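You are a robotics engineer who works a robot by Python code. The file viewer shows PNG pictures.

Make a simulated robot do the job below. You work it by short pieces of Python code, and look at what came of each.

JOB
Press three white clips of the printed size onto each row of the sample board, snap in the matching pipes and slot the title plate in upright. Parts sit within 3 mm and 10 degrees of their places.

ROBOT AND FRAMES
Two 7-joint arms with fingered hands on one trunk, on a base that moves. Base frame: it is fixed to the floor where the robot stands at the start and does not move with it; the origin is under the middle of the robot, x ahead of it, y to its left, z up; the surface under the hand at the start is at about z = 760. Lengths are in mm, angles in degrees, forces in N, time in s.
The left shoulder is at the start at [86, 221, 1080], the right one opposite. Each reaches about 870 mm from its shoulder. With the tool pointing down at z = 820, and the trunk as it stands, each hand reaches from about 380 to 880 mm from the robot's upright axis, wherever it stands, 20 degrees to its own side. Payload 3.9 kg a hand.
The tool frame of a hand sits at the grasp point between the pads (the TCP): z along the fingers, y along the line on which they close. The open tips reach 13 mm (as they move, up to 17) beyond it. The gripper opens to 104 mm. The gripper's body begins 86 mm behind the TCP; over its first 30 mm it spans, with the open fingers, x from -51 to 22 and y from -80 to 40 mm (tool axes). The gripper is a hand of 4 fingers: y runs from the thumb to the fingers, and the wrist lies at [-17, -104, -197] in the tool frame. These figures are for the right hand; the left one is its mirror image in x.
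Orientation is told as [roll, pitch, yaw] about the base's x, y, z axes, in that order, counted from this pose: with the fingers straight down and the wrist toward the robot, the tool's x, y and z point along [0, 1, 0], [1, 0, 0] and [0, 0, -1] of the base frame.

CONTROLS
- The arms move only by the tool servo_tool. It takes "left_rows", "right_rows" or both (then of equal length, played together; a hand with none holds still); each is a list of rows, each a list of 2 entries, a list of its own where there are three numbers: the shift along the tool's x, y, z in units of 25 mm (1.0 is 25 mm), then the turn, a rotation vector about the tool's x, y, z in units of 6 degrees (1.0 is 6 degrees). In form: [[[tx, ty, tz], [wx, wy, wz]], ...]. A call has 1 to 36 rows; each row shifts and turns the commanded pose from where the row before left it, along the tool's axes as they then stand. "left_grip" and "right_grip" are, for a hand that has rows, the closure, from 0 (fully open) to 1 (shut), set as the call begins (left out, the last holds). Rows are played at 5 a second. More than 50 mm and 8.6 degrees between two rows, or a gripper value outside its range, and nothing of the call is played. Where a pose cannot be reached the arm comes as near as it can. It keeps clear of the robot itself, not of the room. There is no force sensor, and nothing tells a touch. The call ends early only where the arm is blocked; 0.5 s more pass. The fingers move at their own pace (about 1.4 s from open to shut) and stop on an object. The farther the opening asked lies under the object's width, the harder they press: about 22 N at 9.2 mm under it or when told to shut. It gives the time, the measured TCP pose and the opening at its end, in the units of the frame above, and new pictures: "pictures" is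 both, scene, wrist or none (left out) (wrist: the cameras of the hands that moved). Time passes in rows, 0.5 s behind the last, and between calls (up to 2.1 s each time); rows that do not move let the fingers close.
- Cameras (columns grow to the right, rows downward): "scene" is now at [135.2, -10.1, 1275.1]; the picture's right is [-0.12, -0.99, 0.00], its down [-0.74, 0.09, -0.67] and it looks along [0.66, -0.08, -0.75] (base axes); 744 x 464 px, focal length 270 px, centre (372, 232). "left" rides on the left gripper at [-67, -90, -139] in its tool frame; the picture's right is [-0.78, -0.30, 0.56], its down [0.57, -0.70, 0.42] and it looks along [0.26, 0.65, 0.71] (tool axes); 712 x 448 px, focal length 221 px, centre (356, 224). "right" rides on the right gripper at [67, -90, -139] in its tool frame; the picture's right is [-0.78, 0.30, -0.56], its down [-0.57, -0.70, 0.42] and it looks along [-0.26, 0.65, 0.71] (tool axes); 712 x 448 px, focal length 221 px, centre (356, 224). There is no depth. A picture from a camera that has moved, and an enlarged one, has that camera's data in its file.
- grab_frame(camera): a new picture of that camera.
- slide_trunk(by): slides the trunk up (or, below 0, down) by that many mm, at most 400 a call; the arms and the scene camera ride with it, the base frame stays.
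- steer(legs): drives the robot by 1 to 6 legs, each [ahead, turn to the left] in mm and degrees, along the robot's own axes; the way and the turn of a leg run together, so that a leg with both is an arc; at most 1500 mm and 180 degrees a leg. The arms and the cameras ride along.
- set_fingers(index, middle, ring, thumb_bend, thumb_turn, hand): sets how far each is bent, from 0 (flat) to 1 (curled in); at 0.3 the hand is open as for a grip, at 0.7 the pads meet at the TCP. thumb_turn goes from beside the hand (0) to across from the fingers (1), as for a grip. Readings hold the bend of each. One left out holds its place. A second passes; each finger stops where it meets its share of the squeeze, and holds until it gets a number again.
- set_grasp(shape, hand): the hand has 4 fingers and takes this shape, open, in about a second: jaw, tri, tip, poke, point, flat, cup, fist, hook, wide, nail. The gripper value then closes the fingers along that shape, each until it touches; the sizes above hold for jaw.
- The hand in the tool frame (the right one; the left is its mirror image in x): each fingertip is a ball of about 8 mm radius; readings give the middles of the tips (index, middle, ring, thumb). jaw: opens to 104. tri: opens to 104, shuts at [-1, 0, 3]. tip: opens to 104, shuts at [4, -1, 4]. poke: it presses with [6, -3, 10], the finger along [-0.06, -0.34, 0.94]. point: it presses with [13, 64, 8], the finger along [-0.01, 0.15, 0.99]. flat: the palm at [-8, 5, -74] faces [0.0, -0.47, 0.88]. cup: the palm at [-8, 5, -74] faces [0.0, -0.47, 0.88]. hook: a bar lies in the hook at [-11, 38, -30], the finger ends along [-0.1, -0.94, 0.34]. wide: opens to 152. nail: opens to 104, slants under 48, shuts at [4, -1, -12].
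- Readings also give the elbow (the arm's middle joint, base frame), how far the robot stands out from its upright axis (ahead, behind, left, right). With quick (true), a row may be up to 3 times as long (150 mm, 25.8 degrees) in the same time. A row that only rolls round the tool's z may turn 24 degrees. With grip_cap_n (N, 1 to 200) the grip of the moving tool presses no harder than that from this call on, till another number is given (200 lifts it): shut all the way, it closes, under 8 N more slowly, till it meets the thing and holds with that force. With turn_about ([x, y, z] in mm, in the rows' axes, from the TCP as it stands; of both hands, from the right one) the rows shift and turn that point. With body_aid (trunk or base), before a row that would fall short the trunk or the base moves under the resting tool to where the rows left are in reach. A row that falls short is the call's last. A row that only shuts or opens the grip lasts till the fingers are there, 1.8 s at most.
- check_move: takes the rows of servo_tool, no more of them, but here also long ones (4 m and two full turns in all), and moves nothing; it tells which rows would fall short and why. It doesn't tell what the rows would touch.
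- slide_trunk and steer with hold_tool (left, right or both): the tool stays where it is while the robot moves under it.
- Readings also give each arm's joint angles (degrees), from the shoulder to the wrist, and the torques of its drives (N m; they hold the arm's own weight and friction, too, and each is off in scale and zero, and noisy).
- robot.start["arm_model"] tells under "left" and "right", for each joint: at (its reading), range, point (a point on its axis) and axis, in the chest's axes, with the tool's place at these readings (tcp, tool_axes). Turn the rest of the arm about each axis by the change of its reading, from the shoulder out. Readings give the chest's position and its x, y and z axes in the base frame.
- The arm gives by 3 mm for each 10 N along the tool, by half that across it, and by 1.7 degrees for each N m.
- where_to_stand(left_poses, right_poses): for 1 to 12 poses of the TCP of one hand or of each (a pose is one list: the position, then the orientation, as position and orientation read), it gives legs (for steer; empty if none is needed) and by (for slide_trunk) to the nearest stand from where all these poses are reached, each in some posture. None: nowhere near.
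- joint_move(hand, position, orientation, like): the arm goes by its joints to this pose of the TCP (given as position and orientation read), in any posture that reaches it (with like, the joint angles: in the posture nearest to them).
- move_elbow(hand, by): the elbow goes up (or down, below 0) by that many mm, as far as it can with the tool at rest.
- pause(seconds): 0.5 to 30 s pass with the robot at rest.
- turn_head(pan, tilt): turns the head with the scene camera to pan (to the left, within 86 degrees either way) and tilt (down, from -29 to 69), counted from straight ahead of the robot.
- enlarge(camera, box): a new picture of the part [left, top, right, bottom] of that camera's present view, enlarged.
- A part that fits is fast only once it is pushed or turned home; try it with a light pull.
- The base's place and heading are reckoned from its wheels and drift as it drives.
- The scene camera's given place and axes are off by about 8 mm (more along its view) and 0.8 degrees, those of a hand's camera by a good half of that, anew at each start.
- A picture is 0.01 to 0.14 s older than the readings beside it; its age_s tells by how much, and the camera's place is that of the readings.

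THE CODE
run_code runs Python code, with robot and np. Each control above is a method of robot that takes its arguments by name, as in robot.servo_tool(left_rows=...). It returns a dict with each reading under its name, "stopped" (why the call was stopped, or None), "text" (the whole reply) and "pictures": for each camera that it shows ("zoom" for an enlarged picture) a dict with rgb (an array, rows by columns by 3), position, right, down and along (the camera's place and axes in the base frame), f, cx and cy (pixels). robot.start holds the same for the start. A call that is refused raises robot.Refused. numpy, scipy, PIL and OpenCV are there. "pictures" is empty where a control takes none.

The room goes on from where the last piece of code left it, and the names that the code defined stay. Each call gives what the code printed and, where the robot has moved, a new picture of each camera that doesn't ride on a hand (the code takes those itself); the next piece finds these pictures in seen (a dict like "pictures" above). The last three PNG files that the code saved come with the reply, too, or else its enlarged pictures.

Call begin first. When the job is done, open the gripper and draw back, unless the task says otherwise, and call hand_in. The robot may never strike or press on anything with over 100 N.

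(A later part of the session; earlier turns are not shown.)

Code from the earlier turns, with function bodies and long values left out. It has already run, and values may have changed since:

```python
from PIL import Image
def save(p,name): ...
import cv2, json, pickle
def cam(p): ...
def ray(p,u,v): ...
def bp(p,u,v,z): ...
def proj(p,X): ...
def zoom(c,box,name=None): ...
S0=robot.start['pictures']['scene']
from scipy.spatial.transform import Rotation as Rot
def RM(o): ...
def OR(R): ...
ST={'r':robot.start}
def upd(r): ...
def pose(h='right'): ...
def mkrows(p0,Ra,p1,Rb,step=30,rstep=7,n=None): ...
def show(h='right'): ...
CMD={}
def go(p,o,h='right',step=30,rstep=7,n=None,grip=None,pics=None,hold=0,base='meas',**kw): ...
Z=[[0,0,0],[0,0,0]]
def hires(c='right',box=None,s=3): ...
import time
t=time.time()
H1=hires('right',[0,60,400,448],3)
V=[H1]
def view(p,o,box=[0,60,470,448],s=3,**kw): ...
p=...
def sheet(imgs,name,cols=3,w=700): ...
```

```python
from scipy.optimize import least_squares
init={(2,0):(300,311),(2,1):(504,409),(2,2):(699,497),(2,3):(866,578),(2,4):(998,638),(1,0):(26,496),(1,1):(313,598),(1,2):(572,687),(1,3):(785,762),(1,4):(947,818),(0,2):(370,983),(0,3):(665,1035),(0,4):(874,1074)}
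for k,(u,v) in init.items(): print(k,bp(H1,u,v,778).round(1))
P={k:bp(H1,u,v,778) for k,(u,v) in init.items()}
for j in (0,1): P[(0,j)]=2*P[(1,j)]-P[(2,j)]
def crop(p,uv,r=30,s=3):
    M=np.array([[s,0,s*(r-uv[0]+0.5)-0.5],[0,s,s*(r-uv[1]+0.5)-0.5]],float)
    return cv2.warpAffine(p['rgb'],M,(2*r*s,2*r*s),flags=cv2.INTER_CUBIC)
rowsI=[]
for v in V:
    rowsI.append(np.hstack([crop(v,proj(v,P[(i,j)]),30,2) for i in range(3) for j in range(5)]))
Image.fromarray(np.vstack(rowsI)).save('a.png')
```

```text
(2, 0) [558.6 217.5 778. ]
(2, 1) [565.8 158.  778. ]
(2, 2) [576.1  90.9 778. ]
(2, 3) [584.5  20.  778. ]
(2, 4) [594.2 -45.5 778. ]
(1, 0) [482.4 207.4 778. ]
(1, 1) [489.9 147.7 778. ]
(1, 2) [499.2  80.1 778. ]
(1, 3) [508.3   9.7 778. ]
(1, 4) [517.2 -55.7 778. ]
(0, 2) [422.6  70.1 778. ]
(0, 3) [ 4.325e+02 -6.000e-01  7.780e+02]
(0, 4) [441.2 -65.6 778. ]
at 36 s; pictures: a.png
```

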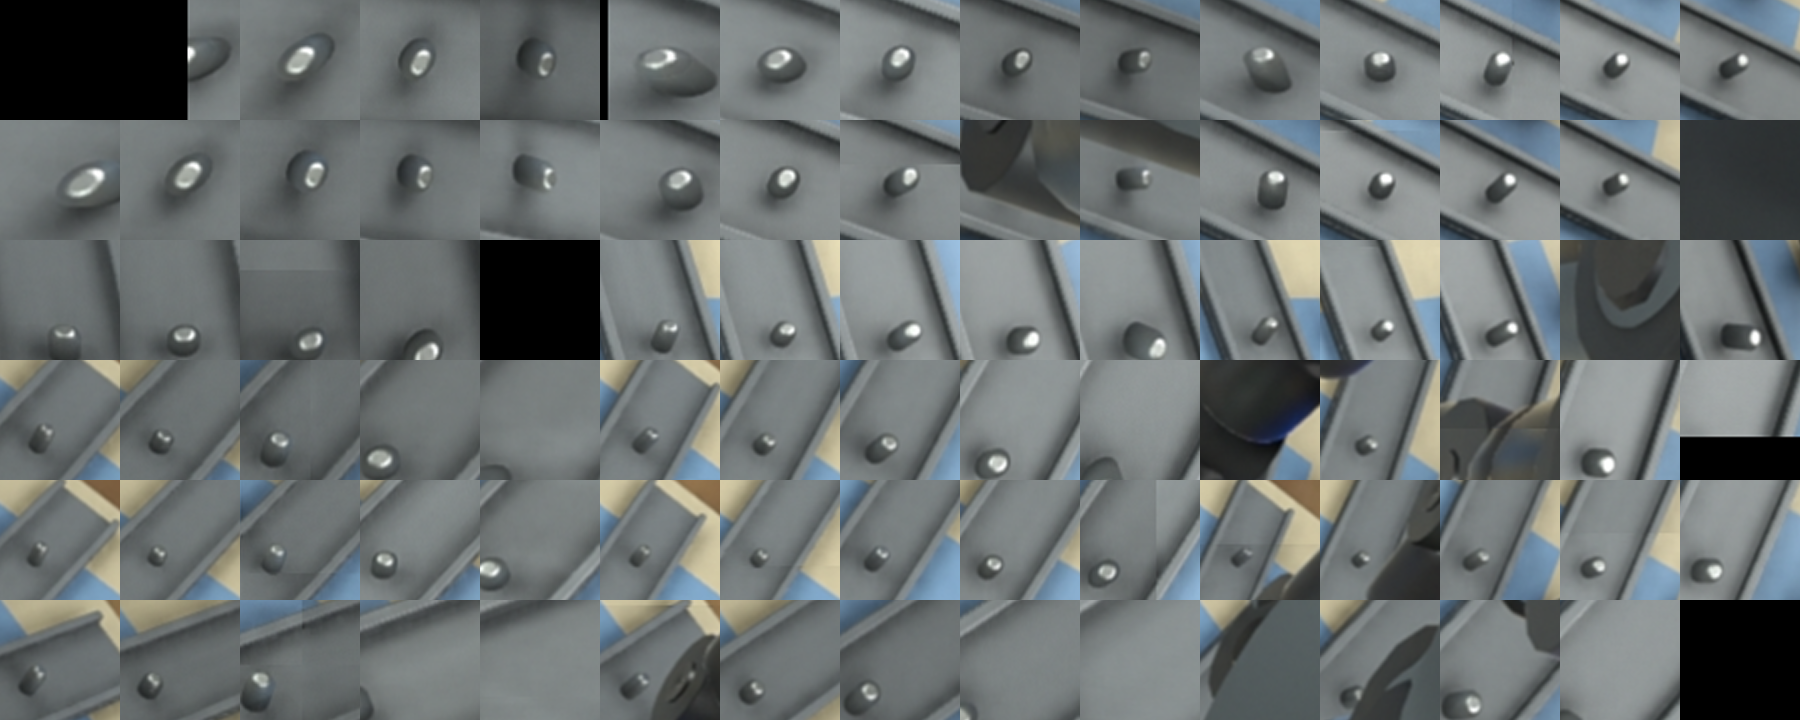

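```python
def gray(p): 
    if 'g' not in p: p['g']=cv2.cvtColor(p['rgb'],cv2.COLOR_RGB2GRAY).astype(np.float32)
    return p['g']
def blob(p,uv,r,sig=2.5):
    g=gray(p); H,W=g.shape
    key='dog%.1f'%sig
    if key not in p:
        sat=p['rgb'].max(2).astype(np.float32)-p['rgb'].min(2)
        bad=cv2.dilate((sat>32).astype(np.uint8),np.ones((7,7),np.uint8))
        d=cv2.GaussianBlur(g,(0,0),sig)-cv2.GaussianBlur(g,(0,0),sig*2.2); d[bad>0]=-10
        p[key]=d
    d=p[key]; u,v=int(uv[0]),int(uv[1])
    if u<8 or v<8 or u>W-8 or v>H-8: return None
    x0,y0=max(u-r,0),max(v-r,0); w=d[y0:v+r,x0:u+r]
    iy,ix=np.unravel_index(w.argmax(),w.shape)
    if w.max()<12: return None
    cx,cy=x0+ix,y0+iy
    R=9; a,b=max(cx-R,0),max(cy-R,0); w2=d[b:cy+R+1,a:cx+R+1]; ww=np.clip(w2-0.3*w.max(),0,None)
    yy,xx=np.mgrid[:w2.shape[0],:w2.shape[1]]
    return np.array([a+(ww*xx).sum()/ww.sum()+0.5,b+(ww*yy).sum()/ww.sum()+0.5])
def Rc(p): return np.stack([p['right'],p['down'],p['along']],1)
def ortho(R):
    U,_,Vt=np.linalg.svd(R); return U@Vt
def withpose(p,pos,R):
    q=dict(p); q['position']=np.array(pos); q['right'],q['down'],q['along']=R[:,0],R[:,1],R[:,2]; return q
def corr(p,he):  # correction in camera frame
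    R=ortho(Rc(p)); return withpose(p,p['position']+R@he[:3],R@Rot.from_rotvec(he[3:6],degrees=True).as_matrix())
obs=[]
for n,v in enumerate(V):
    for k in P:
        b=blob(v,proj(v,P[k]),34)
        if b is not None: obs.append((n,k,b))
def studs(x):
    c,s=np.cos(np.radians(x[3])),np.sin(np.radians(x[3])); out={}
    vs=[x[5],x[6],0,x[7],x[8]]
    for i in range(3):
        for j in range(5):
            u=(i-1)*x[4]; out[(i,j)]=np.array([x[0]+c*u-s*vs[j],x[1]+s*u+c*vs[j],x[9+j]])
    return out
def res(x):
    S=studs(x); C=[corr(v,x[14:20]) for v in V]
    return np.concatenate([proj(C[n],S[k])-b for n,k,b in obs]+[x[14:17]*0.05,[x[2]]])
x0=np.array([499,80,0,7.5,77,128,68,-70,-136,775,775,775,775,775,0,0,0,0,0,0.])
for it in range(3):
    sol=least_squares(res,x0,loss='cauchy',f_scale=3); x0=sol.x
    S=studs(x0); obs=[]
    for n,v in enumerate(V):
        c=corr(v,x0[14:20])
        for k in P:
            b=blob(v,proj(c,S[k]),12)
            if b is not None: obs.append((n,k,b))
np.set_printoptions(suppress=True,linewidth=200,precision=2)
print(x0,len(obs)); e=res(x0)[:2*len(obs)].reshape(-1,2)
for n in range(len(V)):
    ee=e[[o[0]==n for o in obs]]; print(n,len(ee),ee.mean(0),ee.std(0))
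```

```text
[ 503.67   75.68    0.      7.53   75.23  124.35   67.08  -69.59 -133.96 1247.52 1245.35 1248.17 1246.74 1247.81  261.85 -198.46 -325.6    -0.13    0.     -0.04] 72
0 13 [-0.22 -0.03] [0.55 0.67]
1 14 [1.09 1.13] [0.85 3.32]
2 14 [-1.16 -0.13] [1.48 2.91]
3 9 [-4.09  0.73] [0.94 0.29]
4 10 [-0.   -0.55] [1.39 1.  ]
5 12 [1.03 1.06] [1.26 3.  ]
at 36 s; pictures: none, as the robot has not moved
```

```python
for p,o in [([520,60,890],[0,-25,97]),([500,60,890],[25,0,97]),([520,30,890],[0,20,60]),([520,40,890],[-20,0,50]),([500,40,890],[0,-25,10]),([520,40,890],[0,20,0])]:
    p0,Ra=pose(); c=robot.check_move(right_rows=mkrows(p0,Ra,p,RM(o),n=12))
    if 'every row is in reach' not in c['text']: print('skip',p,o,c['text'][:200]); continue
    V.append(view(p,o)); print(p,o,ST['r']['chest position'])
sheet([v['rgb'] for v in V[6:]],'a.png',3,600)
```

```text
t 38.5 right [517.5, 61.1, 889.5] [0.3, -25.0, 97.1] w 42.1 q [61.4, 48.8, -53.3, 102.0, 120.6, -51.2, -49.0] elb [325.1, -377.5, 1017.7]
[520, 60, 890] [0, -25, 97] [0.4, -0.4, 1072.7]
t 41.1 right [497.0, 60.7, 890.9] [25.2, -0.2, 97.3] w 42.1 q [78.2, 34.7, -62.1, 80.9, 123.6, -79.3, -30.3] elb [369.5, -290.2, 1063.7]
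[500, 60, 890] [25, 0, 97] [0.4, -0.3, 1072.7]
t 43.8 right [518.4, 30.4, 890.5] [0.5, 19.8, 60.2] w 42.1 q [92.8, 45.8, -80.6, 105.7, 93.7, -66.4, 19.3] elb [357.8, -316.6, 1142.3]
[520, 30, 890] [0, 20, 60] [0.4, -0.3, 1072.2]
t 46.3 right [518.0, 40.8, 891.3] [-19.7, 0.1, 50.0] w 42.1 q [91.6, 51.5, -89.5, 125.6, 48.6, -61.4, 52.1] elb [345.0, -344.7, 1138.8]
[520, 40, 890] [-20, 0, 50] [-0.2, -1.0, 1070.6]
t 49.0 right [499.7, 39.7, 890.0] [0.3, -24.8, 10.0] w 42.1 q [74.9, 47.7, -89.7, 133.1, 9.8, -85.5, 103.1] elb [344.4, -356.9, 1060.3]
[500, 40, 890] [0, -25, 10] [-0.1, 0.1, 1076.2]
t 51.8 right [518.5, 40.7, 890.6] [0.1, 20.0, 0.0] w 42.1 q [81.4, 39.3, -69.2, 108.2, 72.5, -90.3, 84.2] elb [369.2, -309.1, 1083.2]
[520, 40, 890] [0, 20, 0] [0.5, -0.2, 1071.2]
at 52 s; pictures: scene, a.png
```

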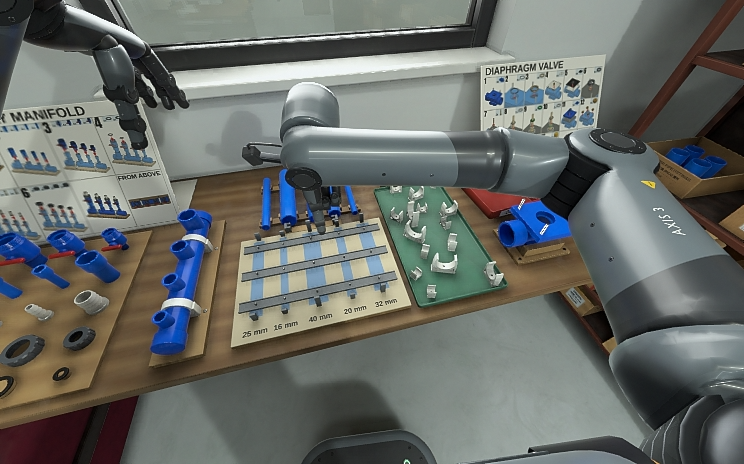

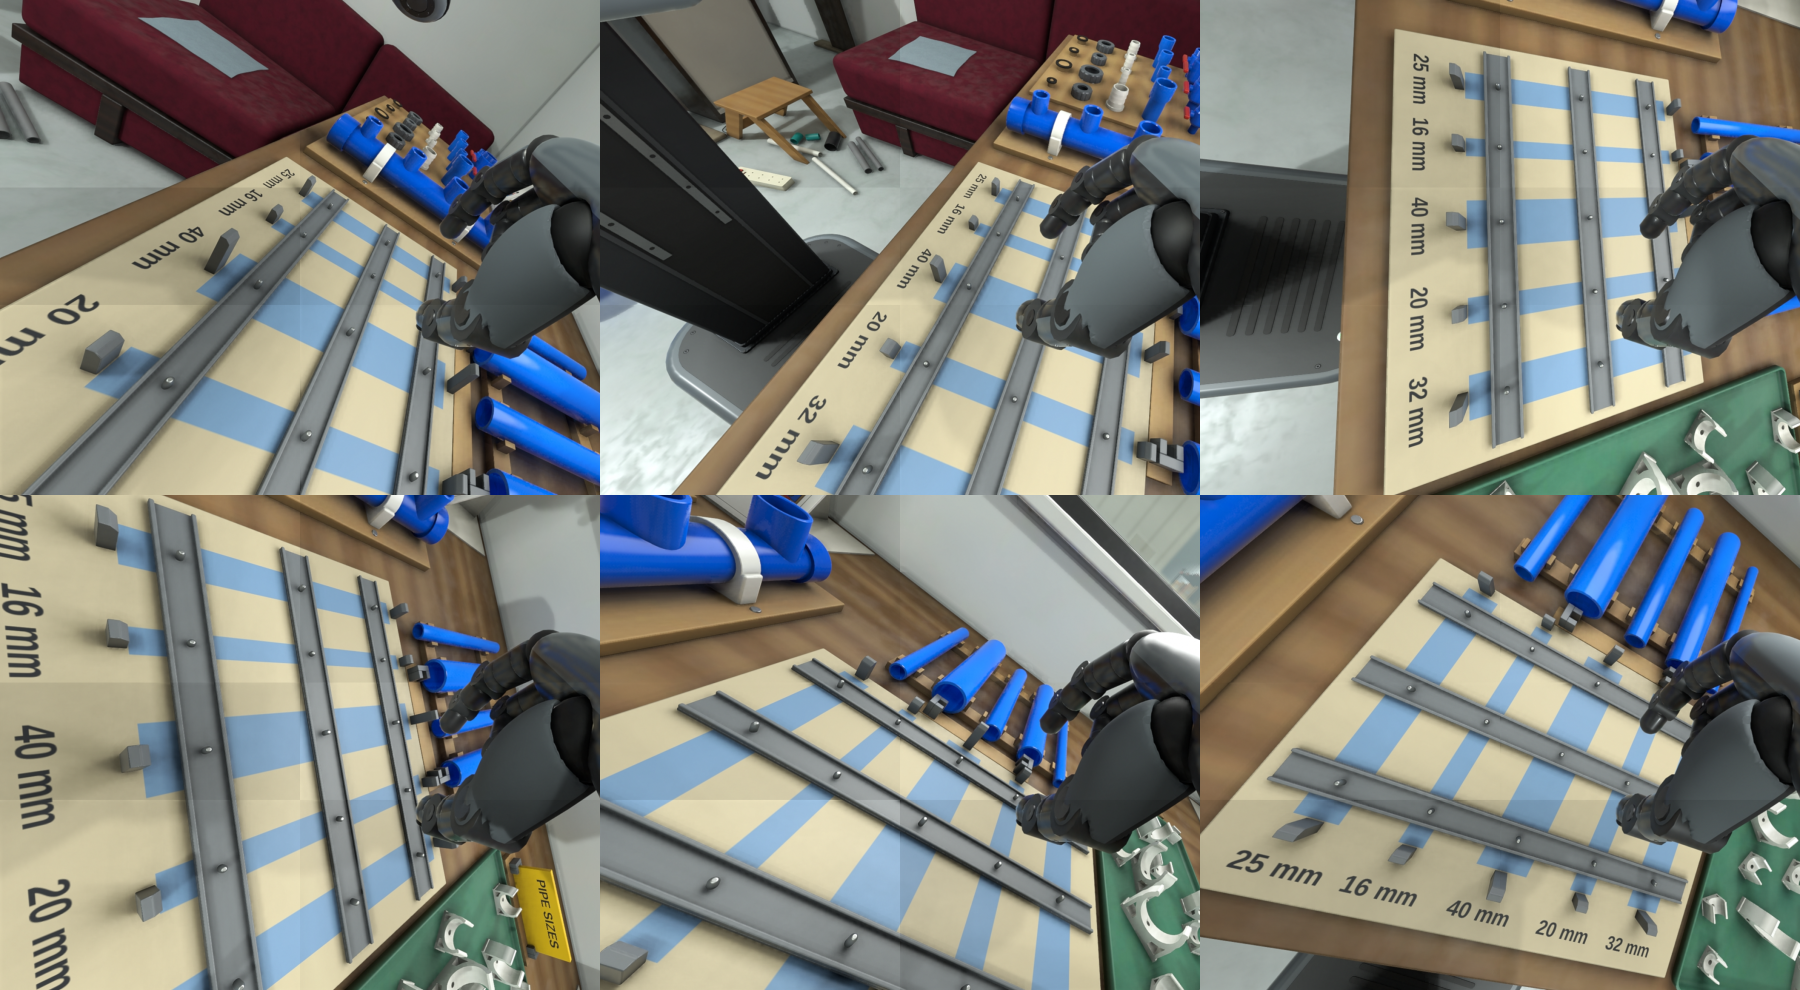

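```python
# shift degenerate solution back to small camera offset
Rv=ortho(Rc(V[0])); dz=Rv@x0[14:17]; x1=x0.copy(); x1[14:17]=Rv.T@np.array([dz[0],dz[1],0]); x1[9:14]-=dz[2]; print(x1)
def rob(e,s): return np.sign(e)*np.sqrt(np.log1p((e/s)**2))*s
def res(x):
    S=studs(x); C=[corr(v,x[14:20]) for v in V]
    return np.concatenate([rob(proj(C[n],S[k])-b,4) for n,k,b in obs]+[x[14:17]*0.3,[x[2]]])
for it,rad in enumerate([22,14,12]):
    S=studs(x1); obs=[]
    for n,v in enumerate(V):
        c=corr(v,x1[14:20])
        for k in P:
            b=blob(v,proj(c,S[k]),rad)
            if b is not None: obs.append((n,k,b))
    x1=least_squares(res,x1).x
print(x1,len(obs)); e=res(x1)[:2*len(obs)].reshape(-1,2)
for n in range(len(V)):
    ee=e[[o[0]==n for o in obs]]; print(n,len(ee),ee.mean(0),ee.std(0))
SIZES=[25,16,40,20,32]
def bluemap(p):
    if 'bm' not in p:
        a=p['rgb'].astype(np.float32); p['bm']=(a[...,2]-a[...,0])/(a.sum(2)+30)
    return p['bm']
from scipy.ndimage import map_coordinates
def Rz(a): return Rot.from_euler('z',a,degrees=True).as_matrix()
def edge_obs(c,B,rad=12):
    """B: dict(o,R,vs,ws,L). returns list (axis,j,sign,uv)"""
    bm=bluemap(c); H,W=bm.shape; out=[]
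    pts=[]
    for j in range(5):
        for sg in(-1,1):
            for u in [-97,-52,-45,-38,-31,-24,24,31,38,45,52,97]:
                pts.append((1,j,sg,np.array([u,B['vs'][j]+sg*B['ws'][j]/2,0]),np.array([0,sg,0]),np.array([1,0,0])))
            for t in(-0.35,0,0.35):
                pts.append((0,j,sg,np.array([sg*B['L']/2,B['vs'][j]+t*B['ws'][j],0]),np.array([sg,0,0]),np.array([0,1,0])))
    ts=np.arange(-rad,rad+.01,0.5)
    for ax,j,sg,X,nrm,tan in pts:
        Xw=B['o']+B['R']@X
        if (Xw-c['position'])@c['along']<20: continue
        a=proj(c,Xw); t=proj(c,Xw+B['R']@tan*0.5)-a; t/=np.linalg.norm(t); n=np.array([t[1],-t[0]])
        if n@(proj(c,Xw+B['R']@nrm*0.5)-a)<0: n=-n
        if not(rad+4<a[0]<W-rad-4 and rad+4<a[1]<H-rad-4): continue
        prof=np.mean([map_coordinates(bm,[a[1]-.5+ts*n[1]+k*t[1],a[0]-.5+ts*n[0]+k*t[0]],order=1) for k in(-2,0,2)],0)
        d=cv2.GaussianBlur(prof.reshape(1,-1),(0,0),2)[0]; d=np.gradient(d); i=d.argmin()
        if i<8 or i>len(ts)-9: continue
        hi,lo=prof[i-8],prof[i+8]
        if not(0.08<hi<0.26 and -0.15<lo<-0.03): continue
        seg=prof[i-8:i+9]; fr=np.clip((seg-lo)/(hi-lo),0,1); t0=ts[i-8]+0.5*(fr.sum()-0.5)
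        out.append((ax,j,sg,a+t0*n))
    return out
B=dict(o=np.array([x1[0],x1[1],x1[9:14].mean()-8]),R=Rz(x1[3]),vs=[x1[5],x1[6],0,x1[7],x1[8]],ws=SIZES,L=206)
c=corr(V[8],x1[14:20]); eo=edge_obs(c,B); print(len(eo))
im=c['rgb'].copy()
for o in eo: cv2.circle(im,tuple(np.int32(o[3])),3,(255,0,0),-1)
for j in range(5):
    q=np.array([[-103,-1,0],[103,-1,0],[103,1,0],[-103,1,0]],float); q[:,1]=B['vs'][j]+q[:,1]*SIZES[j]/2
    cv2.polylines(im,[np.int32(proj(c,B['o']+q@B['R'].T))],True,(0,160,0),1)
Image.fromarray(im).save('a.png')
```

```text
[ 503.67   75.68    0.      7.53   75.23  124.35   67.08  -69.59 -133.96  785.    782.84  785.66  784.23  785.29    4.44   -2.1     4.71   -0.13    0.     -0.04]
[ 502.8    75.72    0.      7.58   75.54  124.79   67.31  -70.1  -134.46  781.47  779.57  782.22  780.18  782.39    0.73   -1.25    4.64   -0.11    0.41   -0.34] 141
0 13 [0.46 0.34] [0.77 0.75]
1 13 [1.98 2.58] [0.78 0.54]
2 14 [-3.23 -2.52] [0.85 2.29]
3 9 [-1.78  2.75] [0.78 0.28]
4 10 [1.91 0.46] [1.92 1.07]
5 12 [-1.18  0.24] [1.   1.73]
6 9 [ 2.08 -2.05] [0.85 1.75]
7 8 [ 1.8 -1.7] [2.37 2.  ]
8 15 [ 1.47 -0.12] [1.42 2.25]
9 14 [-0.14  1.36] [0.88 0.91]
10 11 [-2.32 -1.12] [0.59 0.94]
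11 13 [-0.34 -2.11] [1.14 1.3 ]
117
at 52 s; pictures: a.png
```

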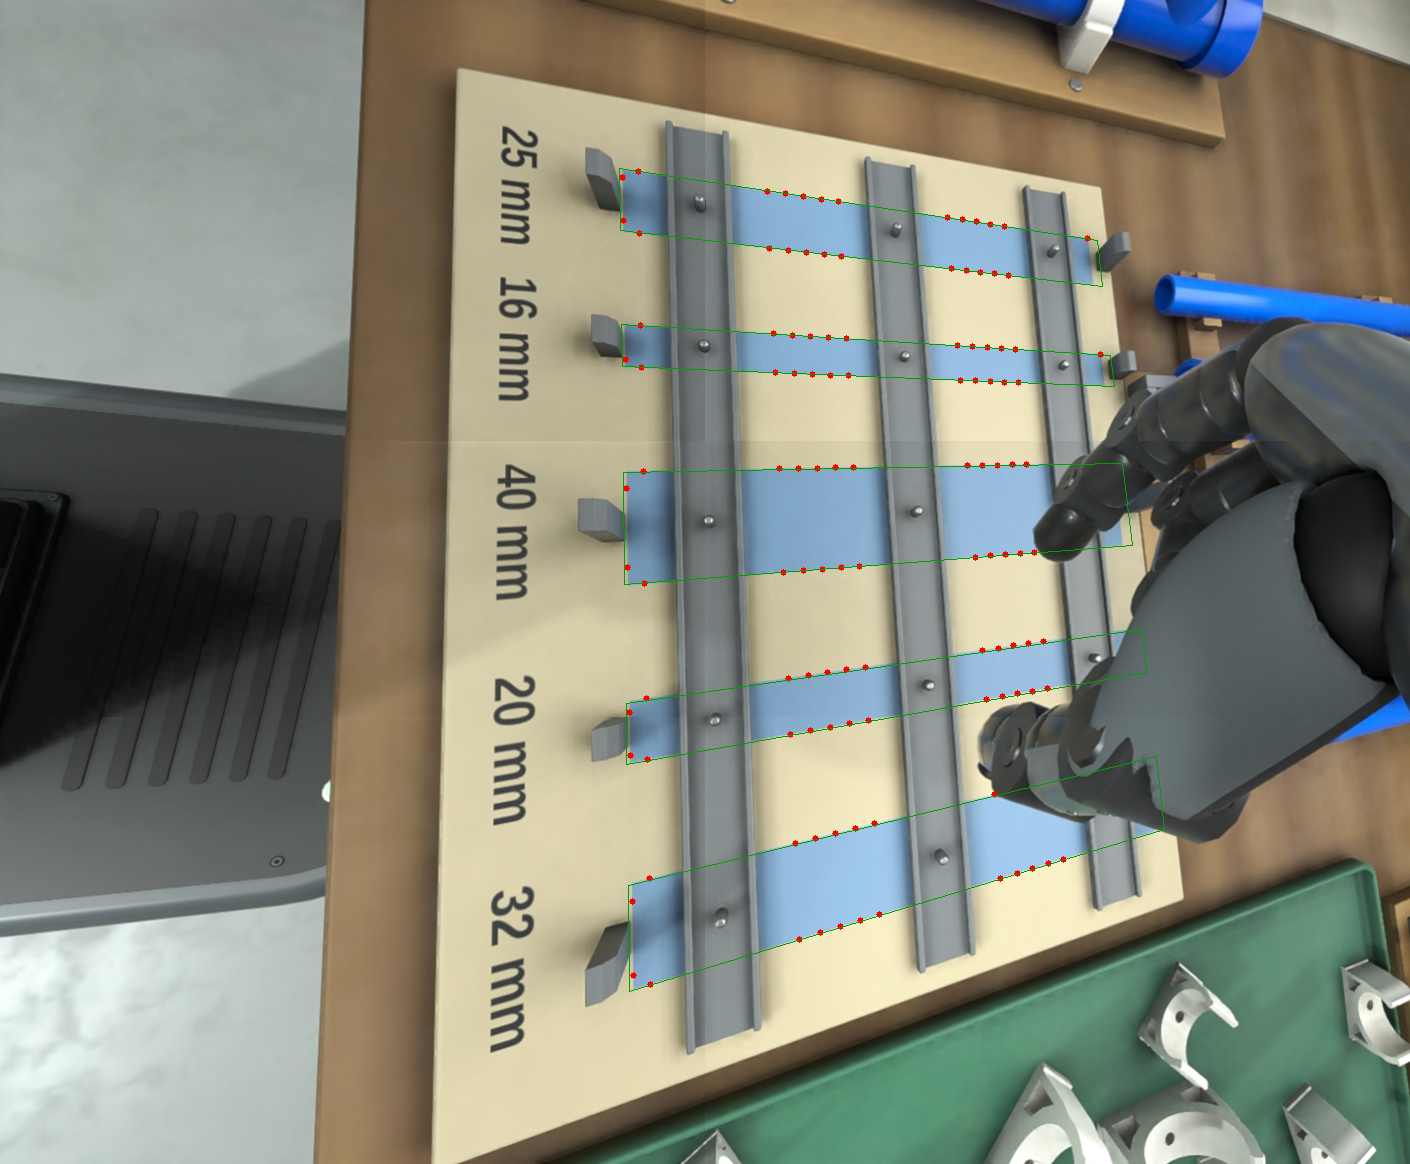

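```python
B['L']=200
def unpack(x):
    B=dict(o=x[0:3].copy(),R=Rz(x[3]),a=x[4],vs=[x[5],x[6],0,x[7],x[8]],hs=x[9:14].copy(),ws=np.array(SIZES)*x[20],L=x[21],yaw=x[3])
    return B
def Bw(B,X): return B['o']+np.asarray(X,float)@B['R'].T
def wB(B,X): return (np.asarray(X,float)-B['o'])@B['R']
def studw(B,i,j): return Bw(B,[(i-1)*B['a'],B['vs'][j],B['hs'][j]])
def perturb(c,d):  # world shift + rotation about a point near the TCP
    R=Rot.from_rotvec(d[3:6],degrees=True).as_matrix(); piv=c['position']+c['along']*178
    return withpose(c,piv+R@(c['position']-piv)+d[:3],R@Rc(c))
def view_res(c,B,eo,so):
    out=[]
    if len(eo):
        uv=np.array([o[3] for o in eo]); ax=np.array([o[0] for o in eo]); tgt=np.array([(B['vs'][o[1]]+o[2]*B['ws'][o[1]]/2) if o[0]==1 else o[2]*B['L']/2 for o in eo])
        d=c['along']+np.outer((uv[:,0]-c['cx'])/c['f'],c['right'])+np.outer((uv[:,1]-c['cy'])/c['f'],c['down'])
        lam=(B['o'][2]-c['position'][2])/d[:,2]; X=wB(B,c['position']+d*lam[:,None])
        e=(X[np.arange(len(ax)),ax]-tgt)*c['f']/lam/np.linalg.norm(d,axis=1)
        out.append(rob(e/0.5,2))
    if len(so):
        out.append(rob((proj(c,np.array([studw(B,*k) for k,b in so]))-np.array([b for k,b in so])).ravel()/1.0,1.5))
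    return np.concatenate(out) if out else np.zeros(0)
def get_obs(c,B,rad=12):
    so=[]
    for i in range(3):
        for j in range(5):
            X=studw(B,i,j)
            if (X-c['position'])@c['along']<20: continue
            b=blob(c,proj(c,X),rad)
            if b is not None: so.append(((i,j),b))
    return edge_obs(c,B,rad),so
for v in V: bluemap(v); blob(v,(100,100),5)
xx=np.concatenate([x1[:2],[773],x1[3:9],x1[9:14]-773,x1[14:20],[1,200],np.zeros(6*len(V))])
def camsof(x): return [perturb(corr(v,x[14:20]),x[22+6*n:28+6*n]) for n,v in enumerate(V)]
def res(x):
    B=unpack(x); C=camsof(x)
    return np.concatenate([view_res(c,B,*O[n]) for n,c in enumerate(C)]+[x[14:17]/4,(x[22:].reshape(-1,6)/np.array([.7,.7,.7,.15,.15,.15])).ravel()])
for it in range(2):
    B=unpack(xx); O=[get_obs(c,B,14) for c in camsof(xx)]
    xx=least_squares(res,xx,max_nfev=25).x
B=unpack(xx); HE=xx[14:20].copy(); print(xx[:22]); print(xx[22:].reshape(-1,6))
for n,c in enumerate(camsof(xx)): print(n,len(O[n][0]),len(O[n][1]),view_res(c,B,*O[n]).std())
```

```text
[ 501.55   75.29  772.66    7.61   74.59  125.29   67.56  -70.08 -134.85    9.47    7.87   11.23    9.51   10.26    1.44   -0.75    4.31   -0.06    0.34   -0.25    1.01  200.83]
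[[-0.22 -0.43 -0.09  0.02 -0.11 -0.03]
 [-0.26 -0.84  0.24 -0.05 -0.02 -0.01]
 [-0.77  1.37 -0.15  0.09  0.1   0.04]
 [ 0.07 -0.84 -1.21 -0.07 -0.02 -0.02]
 [ 0.86  0.22 -0.34  0.02 -0.07 -0.01]
 [-0.64 -0.3  -0.26 -0.08  0.01  0.06]
 [-0.02 -0.16  1.08  0.   -0.04 -0.09]
 [ 0.08  0.83 -0.71  0.04 -0.04  0.  ]
 [ 0.25 -0.41  0.54  0.02 -0.04  0.  ]
 [-0.14 -0.46  0.13 -0.04  0.05 -0.06]
 [ 0.23  0.69 -0.19  0.03  0.02  0.08]
 [ 0.54  0.33  0.96  0.   -0.01  0.01]]
0 116 13 0.7765623226091228
1 118 14 0.7795140860513634
2 126 14 0.699882441216234
3 127 9 0.5863981247035304
4 134 10 0.6312232829387029
5 112 12 0.7868033037499812
6 105 9 0.755964462461975
7 84 8 0.6014107462863582
8 128 15 0.6992478830937527
9 136 14 0.5744734965688871
10 122 11 0.5468641157252102
11 119 13 0.7293796492045757
at 52 s; pictures: none, as the robot has not moved
```

```python
def cc(v): return corr(v,HE)
T=[]
go([560,-120,920],[0,0,0],base='cmd')
for p,o in [([540,-270,880],[0,0,0]),([650,-250,880],[0,0,0]),([740,-240,890],[0,0,0]),([600,-130,880],[0,0,70]),([480,-150,880],[0,0,70])]:
    p0,Ra=pose(); c=robot.check_move(right_rows=mkrows(p0,Ra,p,RM(o),n=12))
    if 'every row is in reach' not in c['text']: print('skip',p,o,c['text'][:200]); continue
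    T.append(cc(view(p,o,box=[0,150,470,448])))
sheet([v['rgb'] for v in T],'a.png',2,900)
```

```text
t 56.0 right [540.7, -268.6, 880.3] [0.1, 0.2, 0.2] w 42.1 q [55.0, 96.2, -64.0, 133.0, 55.6, -54.8, 66.5] elb [162.4, -498.0, 1136.5]
t 58.2 right [648.5, -249.3, 877.5] [0.0, 0.3, 0.1] w 42.1 q [64.4, 75.4, -67.4, 108.8, 58.6, -58.9, 57.7] elb [252.6, -457.1, 1091.8]
t 60.5 right [737.8, -239.2, 890.0] [0.0, 0.3, 0.1] w 42.1 q [71.4, 59.3, -68.6, 84.0, 62.8, -58.7, 46.9] elb [311.8, -401.5, 1082.8]
t 64.2 right [600.5, -128.4, 879.6] [0.3, 0.0, 70.1] w 42.1 q [64.1, 64.5, -56.4, 101.2, 101.9, -59.7, -25.0] elb [287.6, -430.0, 1073.3]
t 66.6 right [479.0, -149.7, 880.8] [0.3, 0.0, 70.1] w 42.1 q [53.0, 86.2, -50.7, 130.0, 103.2, -51.2, -17.4] elb [196.4, -489.0, 1105.8]
at 67 s; pictures: scene, a.png
```

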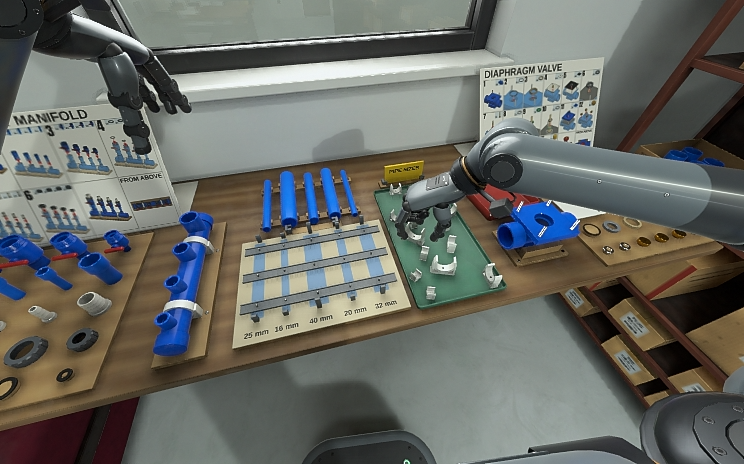

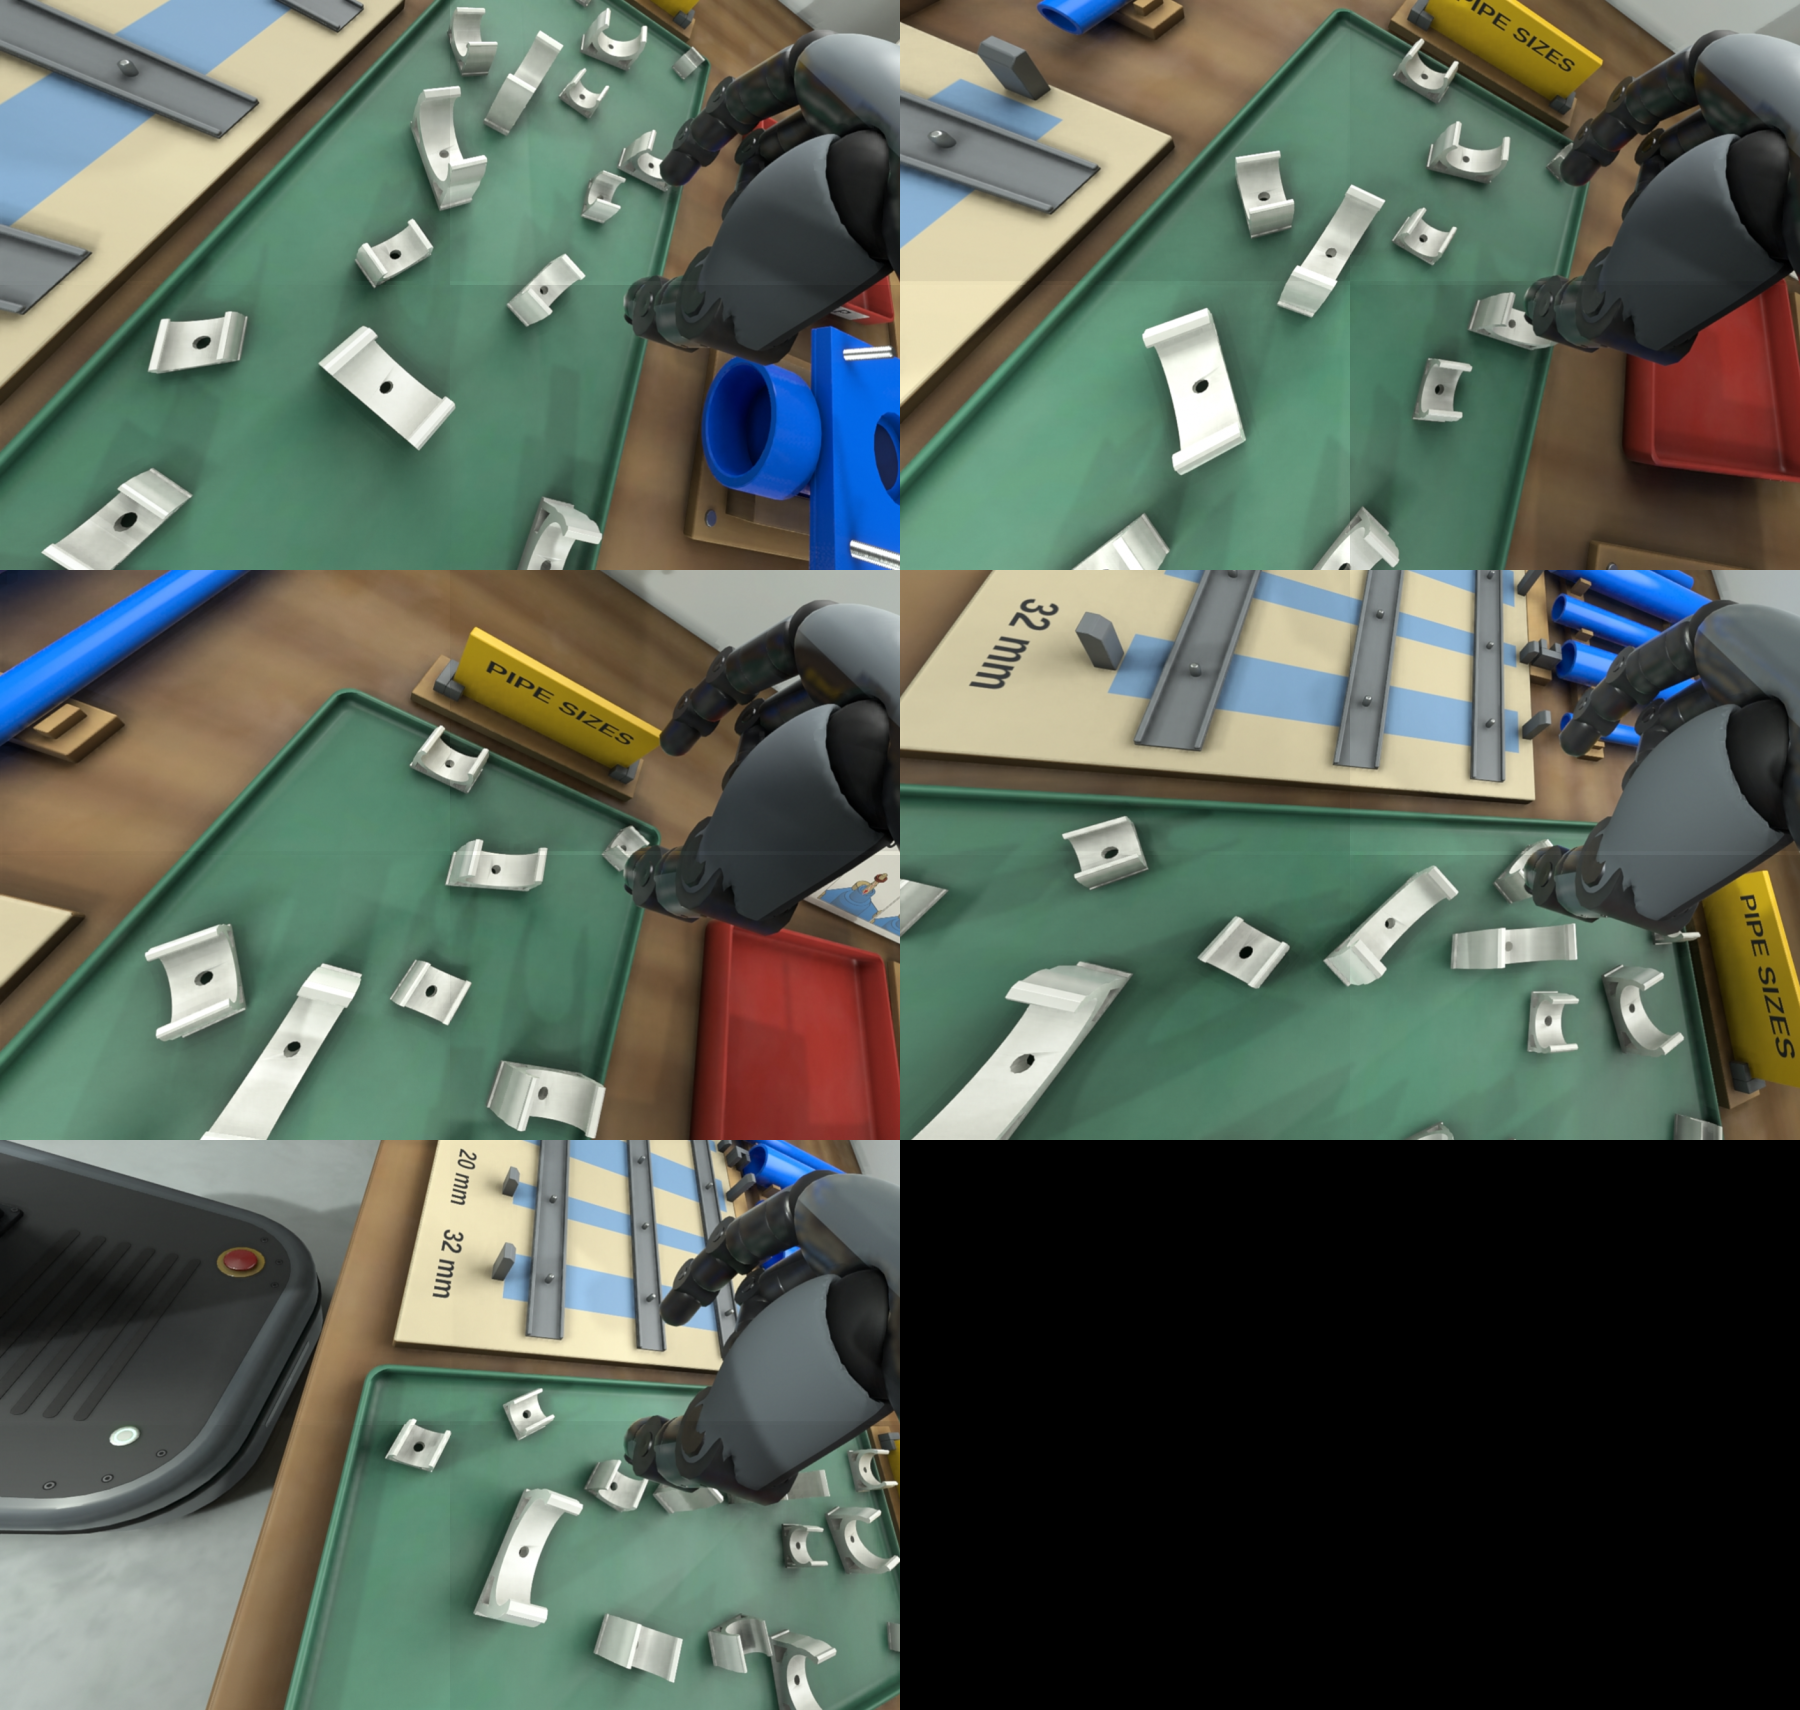

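```python
go([520,-250,900],[0,0,0],base='cmd'); 
T.append(cc(view([450,-290,850],[0,0,0],box=[0,100,470,448])))
save(T[-1],'a.png')
c=T[-1]
X=bp(S0,444,265,775); print(X); uv=proj(cc(robot.grab_frame(camera='right')['pictures']['right']),X); print(uv)
z=zoom('right',[uv[0]-59,uv[1]-37,uv[0]+59,uv[1]+37],'b.png')
```

```text
t 71.8 right [448.8, -290.7, 849.6] [0.4, 0.1, 0.1] w 42.1 q [-5.6, 139.0, -22.5, 143.6, 30.2, -20.4, 105.7] elb [107.2, -422.7, 1278.5]
[ 461.89 -211.52  775.  ]
[250.15 236.02]
at 72 s; pictures: scene, a.png, b.png
```

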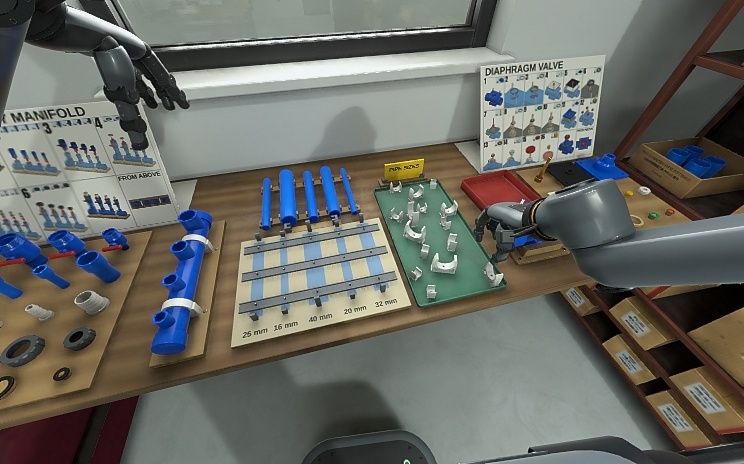

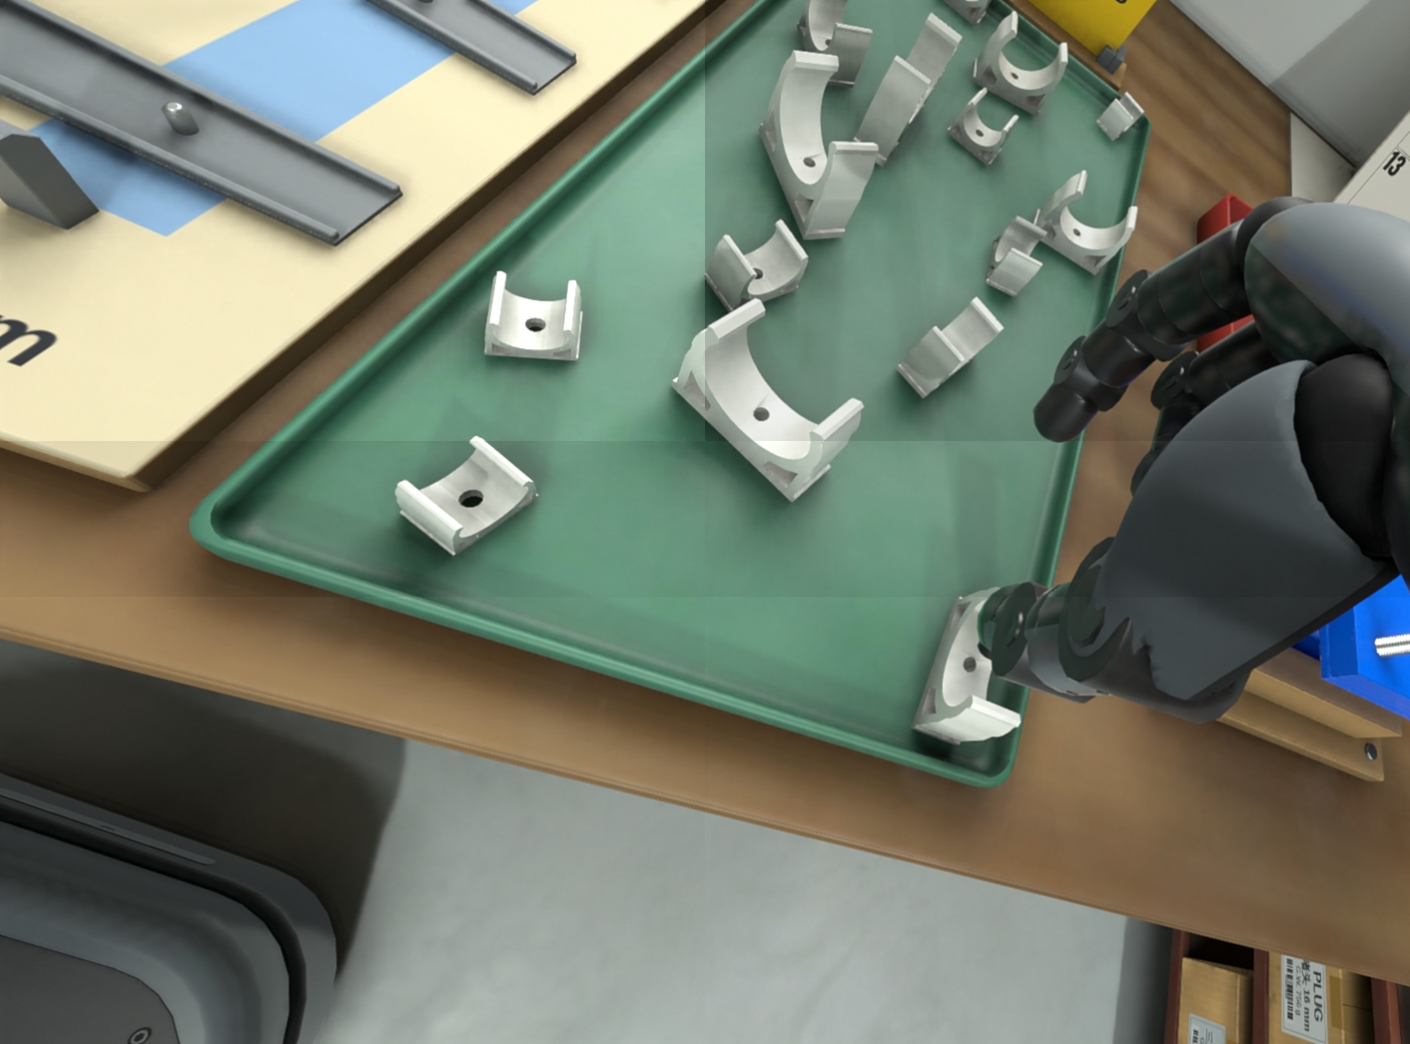

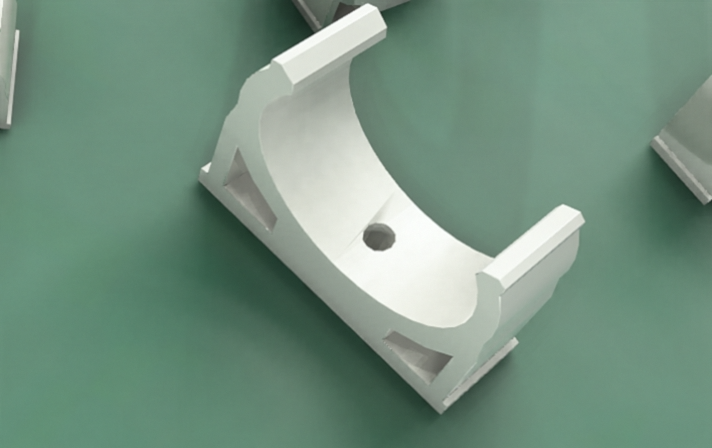

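```python
def tri(obs):
    A=np.zeros((3,3));b=np.zeros(3)
    for c,uv in obs:
        d=ray(c,*uv); M=np.eye(3)-np.outer(d,d); A+=M; b+=M@c['position']
    X=np.linalg.solve(A,b)
    return X,[float(np.round(np.linalg.norm(proj(c,X)-uv),1)) for c,uv in obs]
k=1410/900
zc=cc(z)
print('hole',tri([(zc,(379,237)),(T[0],(386.5*k,387*k)),(T[3],((1023-900)*k,(1060-570)*k)),(T[4],(523.5*k,(1552-1140)*k))]))
print('corner',tri([(zc,(441,413)),(T[4],(474.5*k,(1612-1140)*k))]))
def rectify(c,o,ex,ez,xr,zr,s=12):
    xs=np.arange(xr[0],xr[1],1/s); zs=np.arange(zr[1],zr[0],-1/s)
    X=np.array(o)+xs[None,:,None]*np.array(ex)+zs[:,None,None]*np.array(ez)
    uv=proj(c,X).astype(np.float32)-0.5
    behind=((X-c['position'])@c['along'])<5; uv[behind]=-100
    return cv2.remap(np.asarray(c['rgb']),uv[...,0].copy(),uv[...,1].copy(),cv2.INTER_CUBIC)
def grid(im,xr,zr,s,step=5,lab=10):
    im=im.copy(); ov=im.copy()
    for x in np.arange(np.ceil(xr[0]/step)*step,xr[1],step):
        u=int(round((x-xr[0])*s)); cv2.line(ov,(u,0),(u,im.shape[0]),(255,0,0),1)
        if x%lab==0: cv2.putText(im,'%d'%x,(u+2,12),0,0.4,(255,255,0),1); cv2.putText(ov,'%d'%x,(u+2,12),0,0.4,(255,255,0),1)
    for y in np.arange(np.ceil(zr[0]/step)*step,zr[1],step):
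        v=int(round((zr[1]-y)*s)); cv2.line(ov,(0,v),(im.shape[1],v),(255,0,0),1)
        if y%lab==0: cv2.putText(im,'%d'%y,(2,v-2),0,0.4,(255,255,0),1); cv2.putText(ov,'%d'%y,(2,v-2),0,0.4,(255,255,0),1)
    return cv2.addWeighted(im,0.6,ov,0.4,0)
zf=763
a=bp(zc,199,178,zf); b=bp(zc,441,413,zf); d=bp(zc,518,347,zf); print(a,b,np.linalg.norm(a-b),np.linalg.norm(d-b))
ex=(b-a)/np.linalg.norm(b-a)
im=rectify(zc,(a+b)/2,ex,[0,0,1],(-35,35),(-5,50),14); Image.fromarray(grid(im,(-35,35),(-5,50),14)).save('a.png')
```

```text
hole (array([ 459.55, -215.25,  778.38]), [6.0, 3.1, 7.3, 2.2])
corner (array([ 444.98, -238.94,  768.45]), [3.3, 2.0])
[ 459.93 -187.52  763.  ] [ 447.25 -239.69  763.  ] 53.68421394357893 17.25645113345943
at 72 s; pictures: a.png
```

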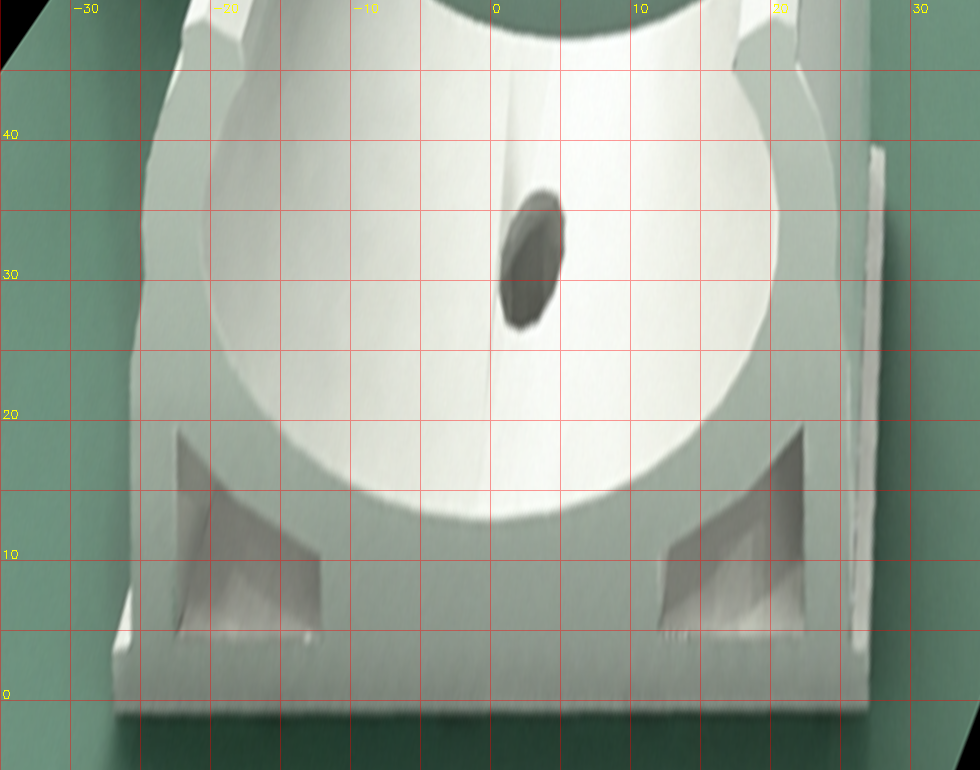

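```python
xr=(100,340); zr=(370,790); s=2.4
ims=[grid(rectify(T[i],[0,0,775],[0,-1,0],[1,0,0],xr,zr,s),xr,zr,s,20,20) for i in (0,1,2,5)]
Image.fromarray(np.hstack(ims[:2])).save('a.png'); Image.fromarray(np.hstack(ims[2:])).save('b.png')
```

```text
at 72 s; pictures: a.png, b.png
```

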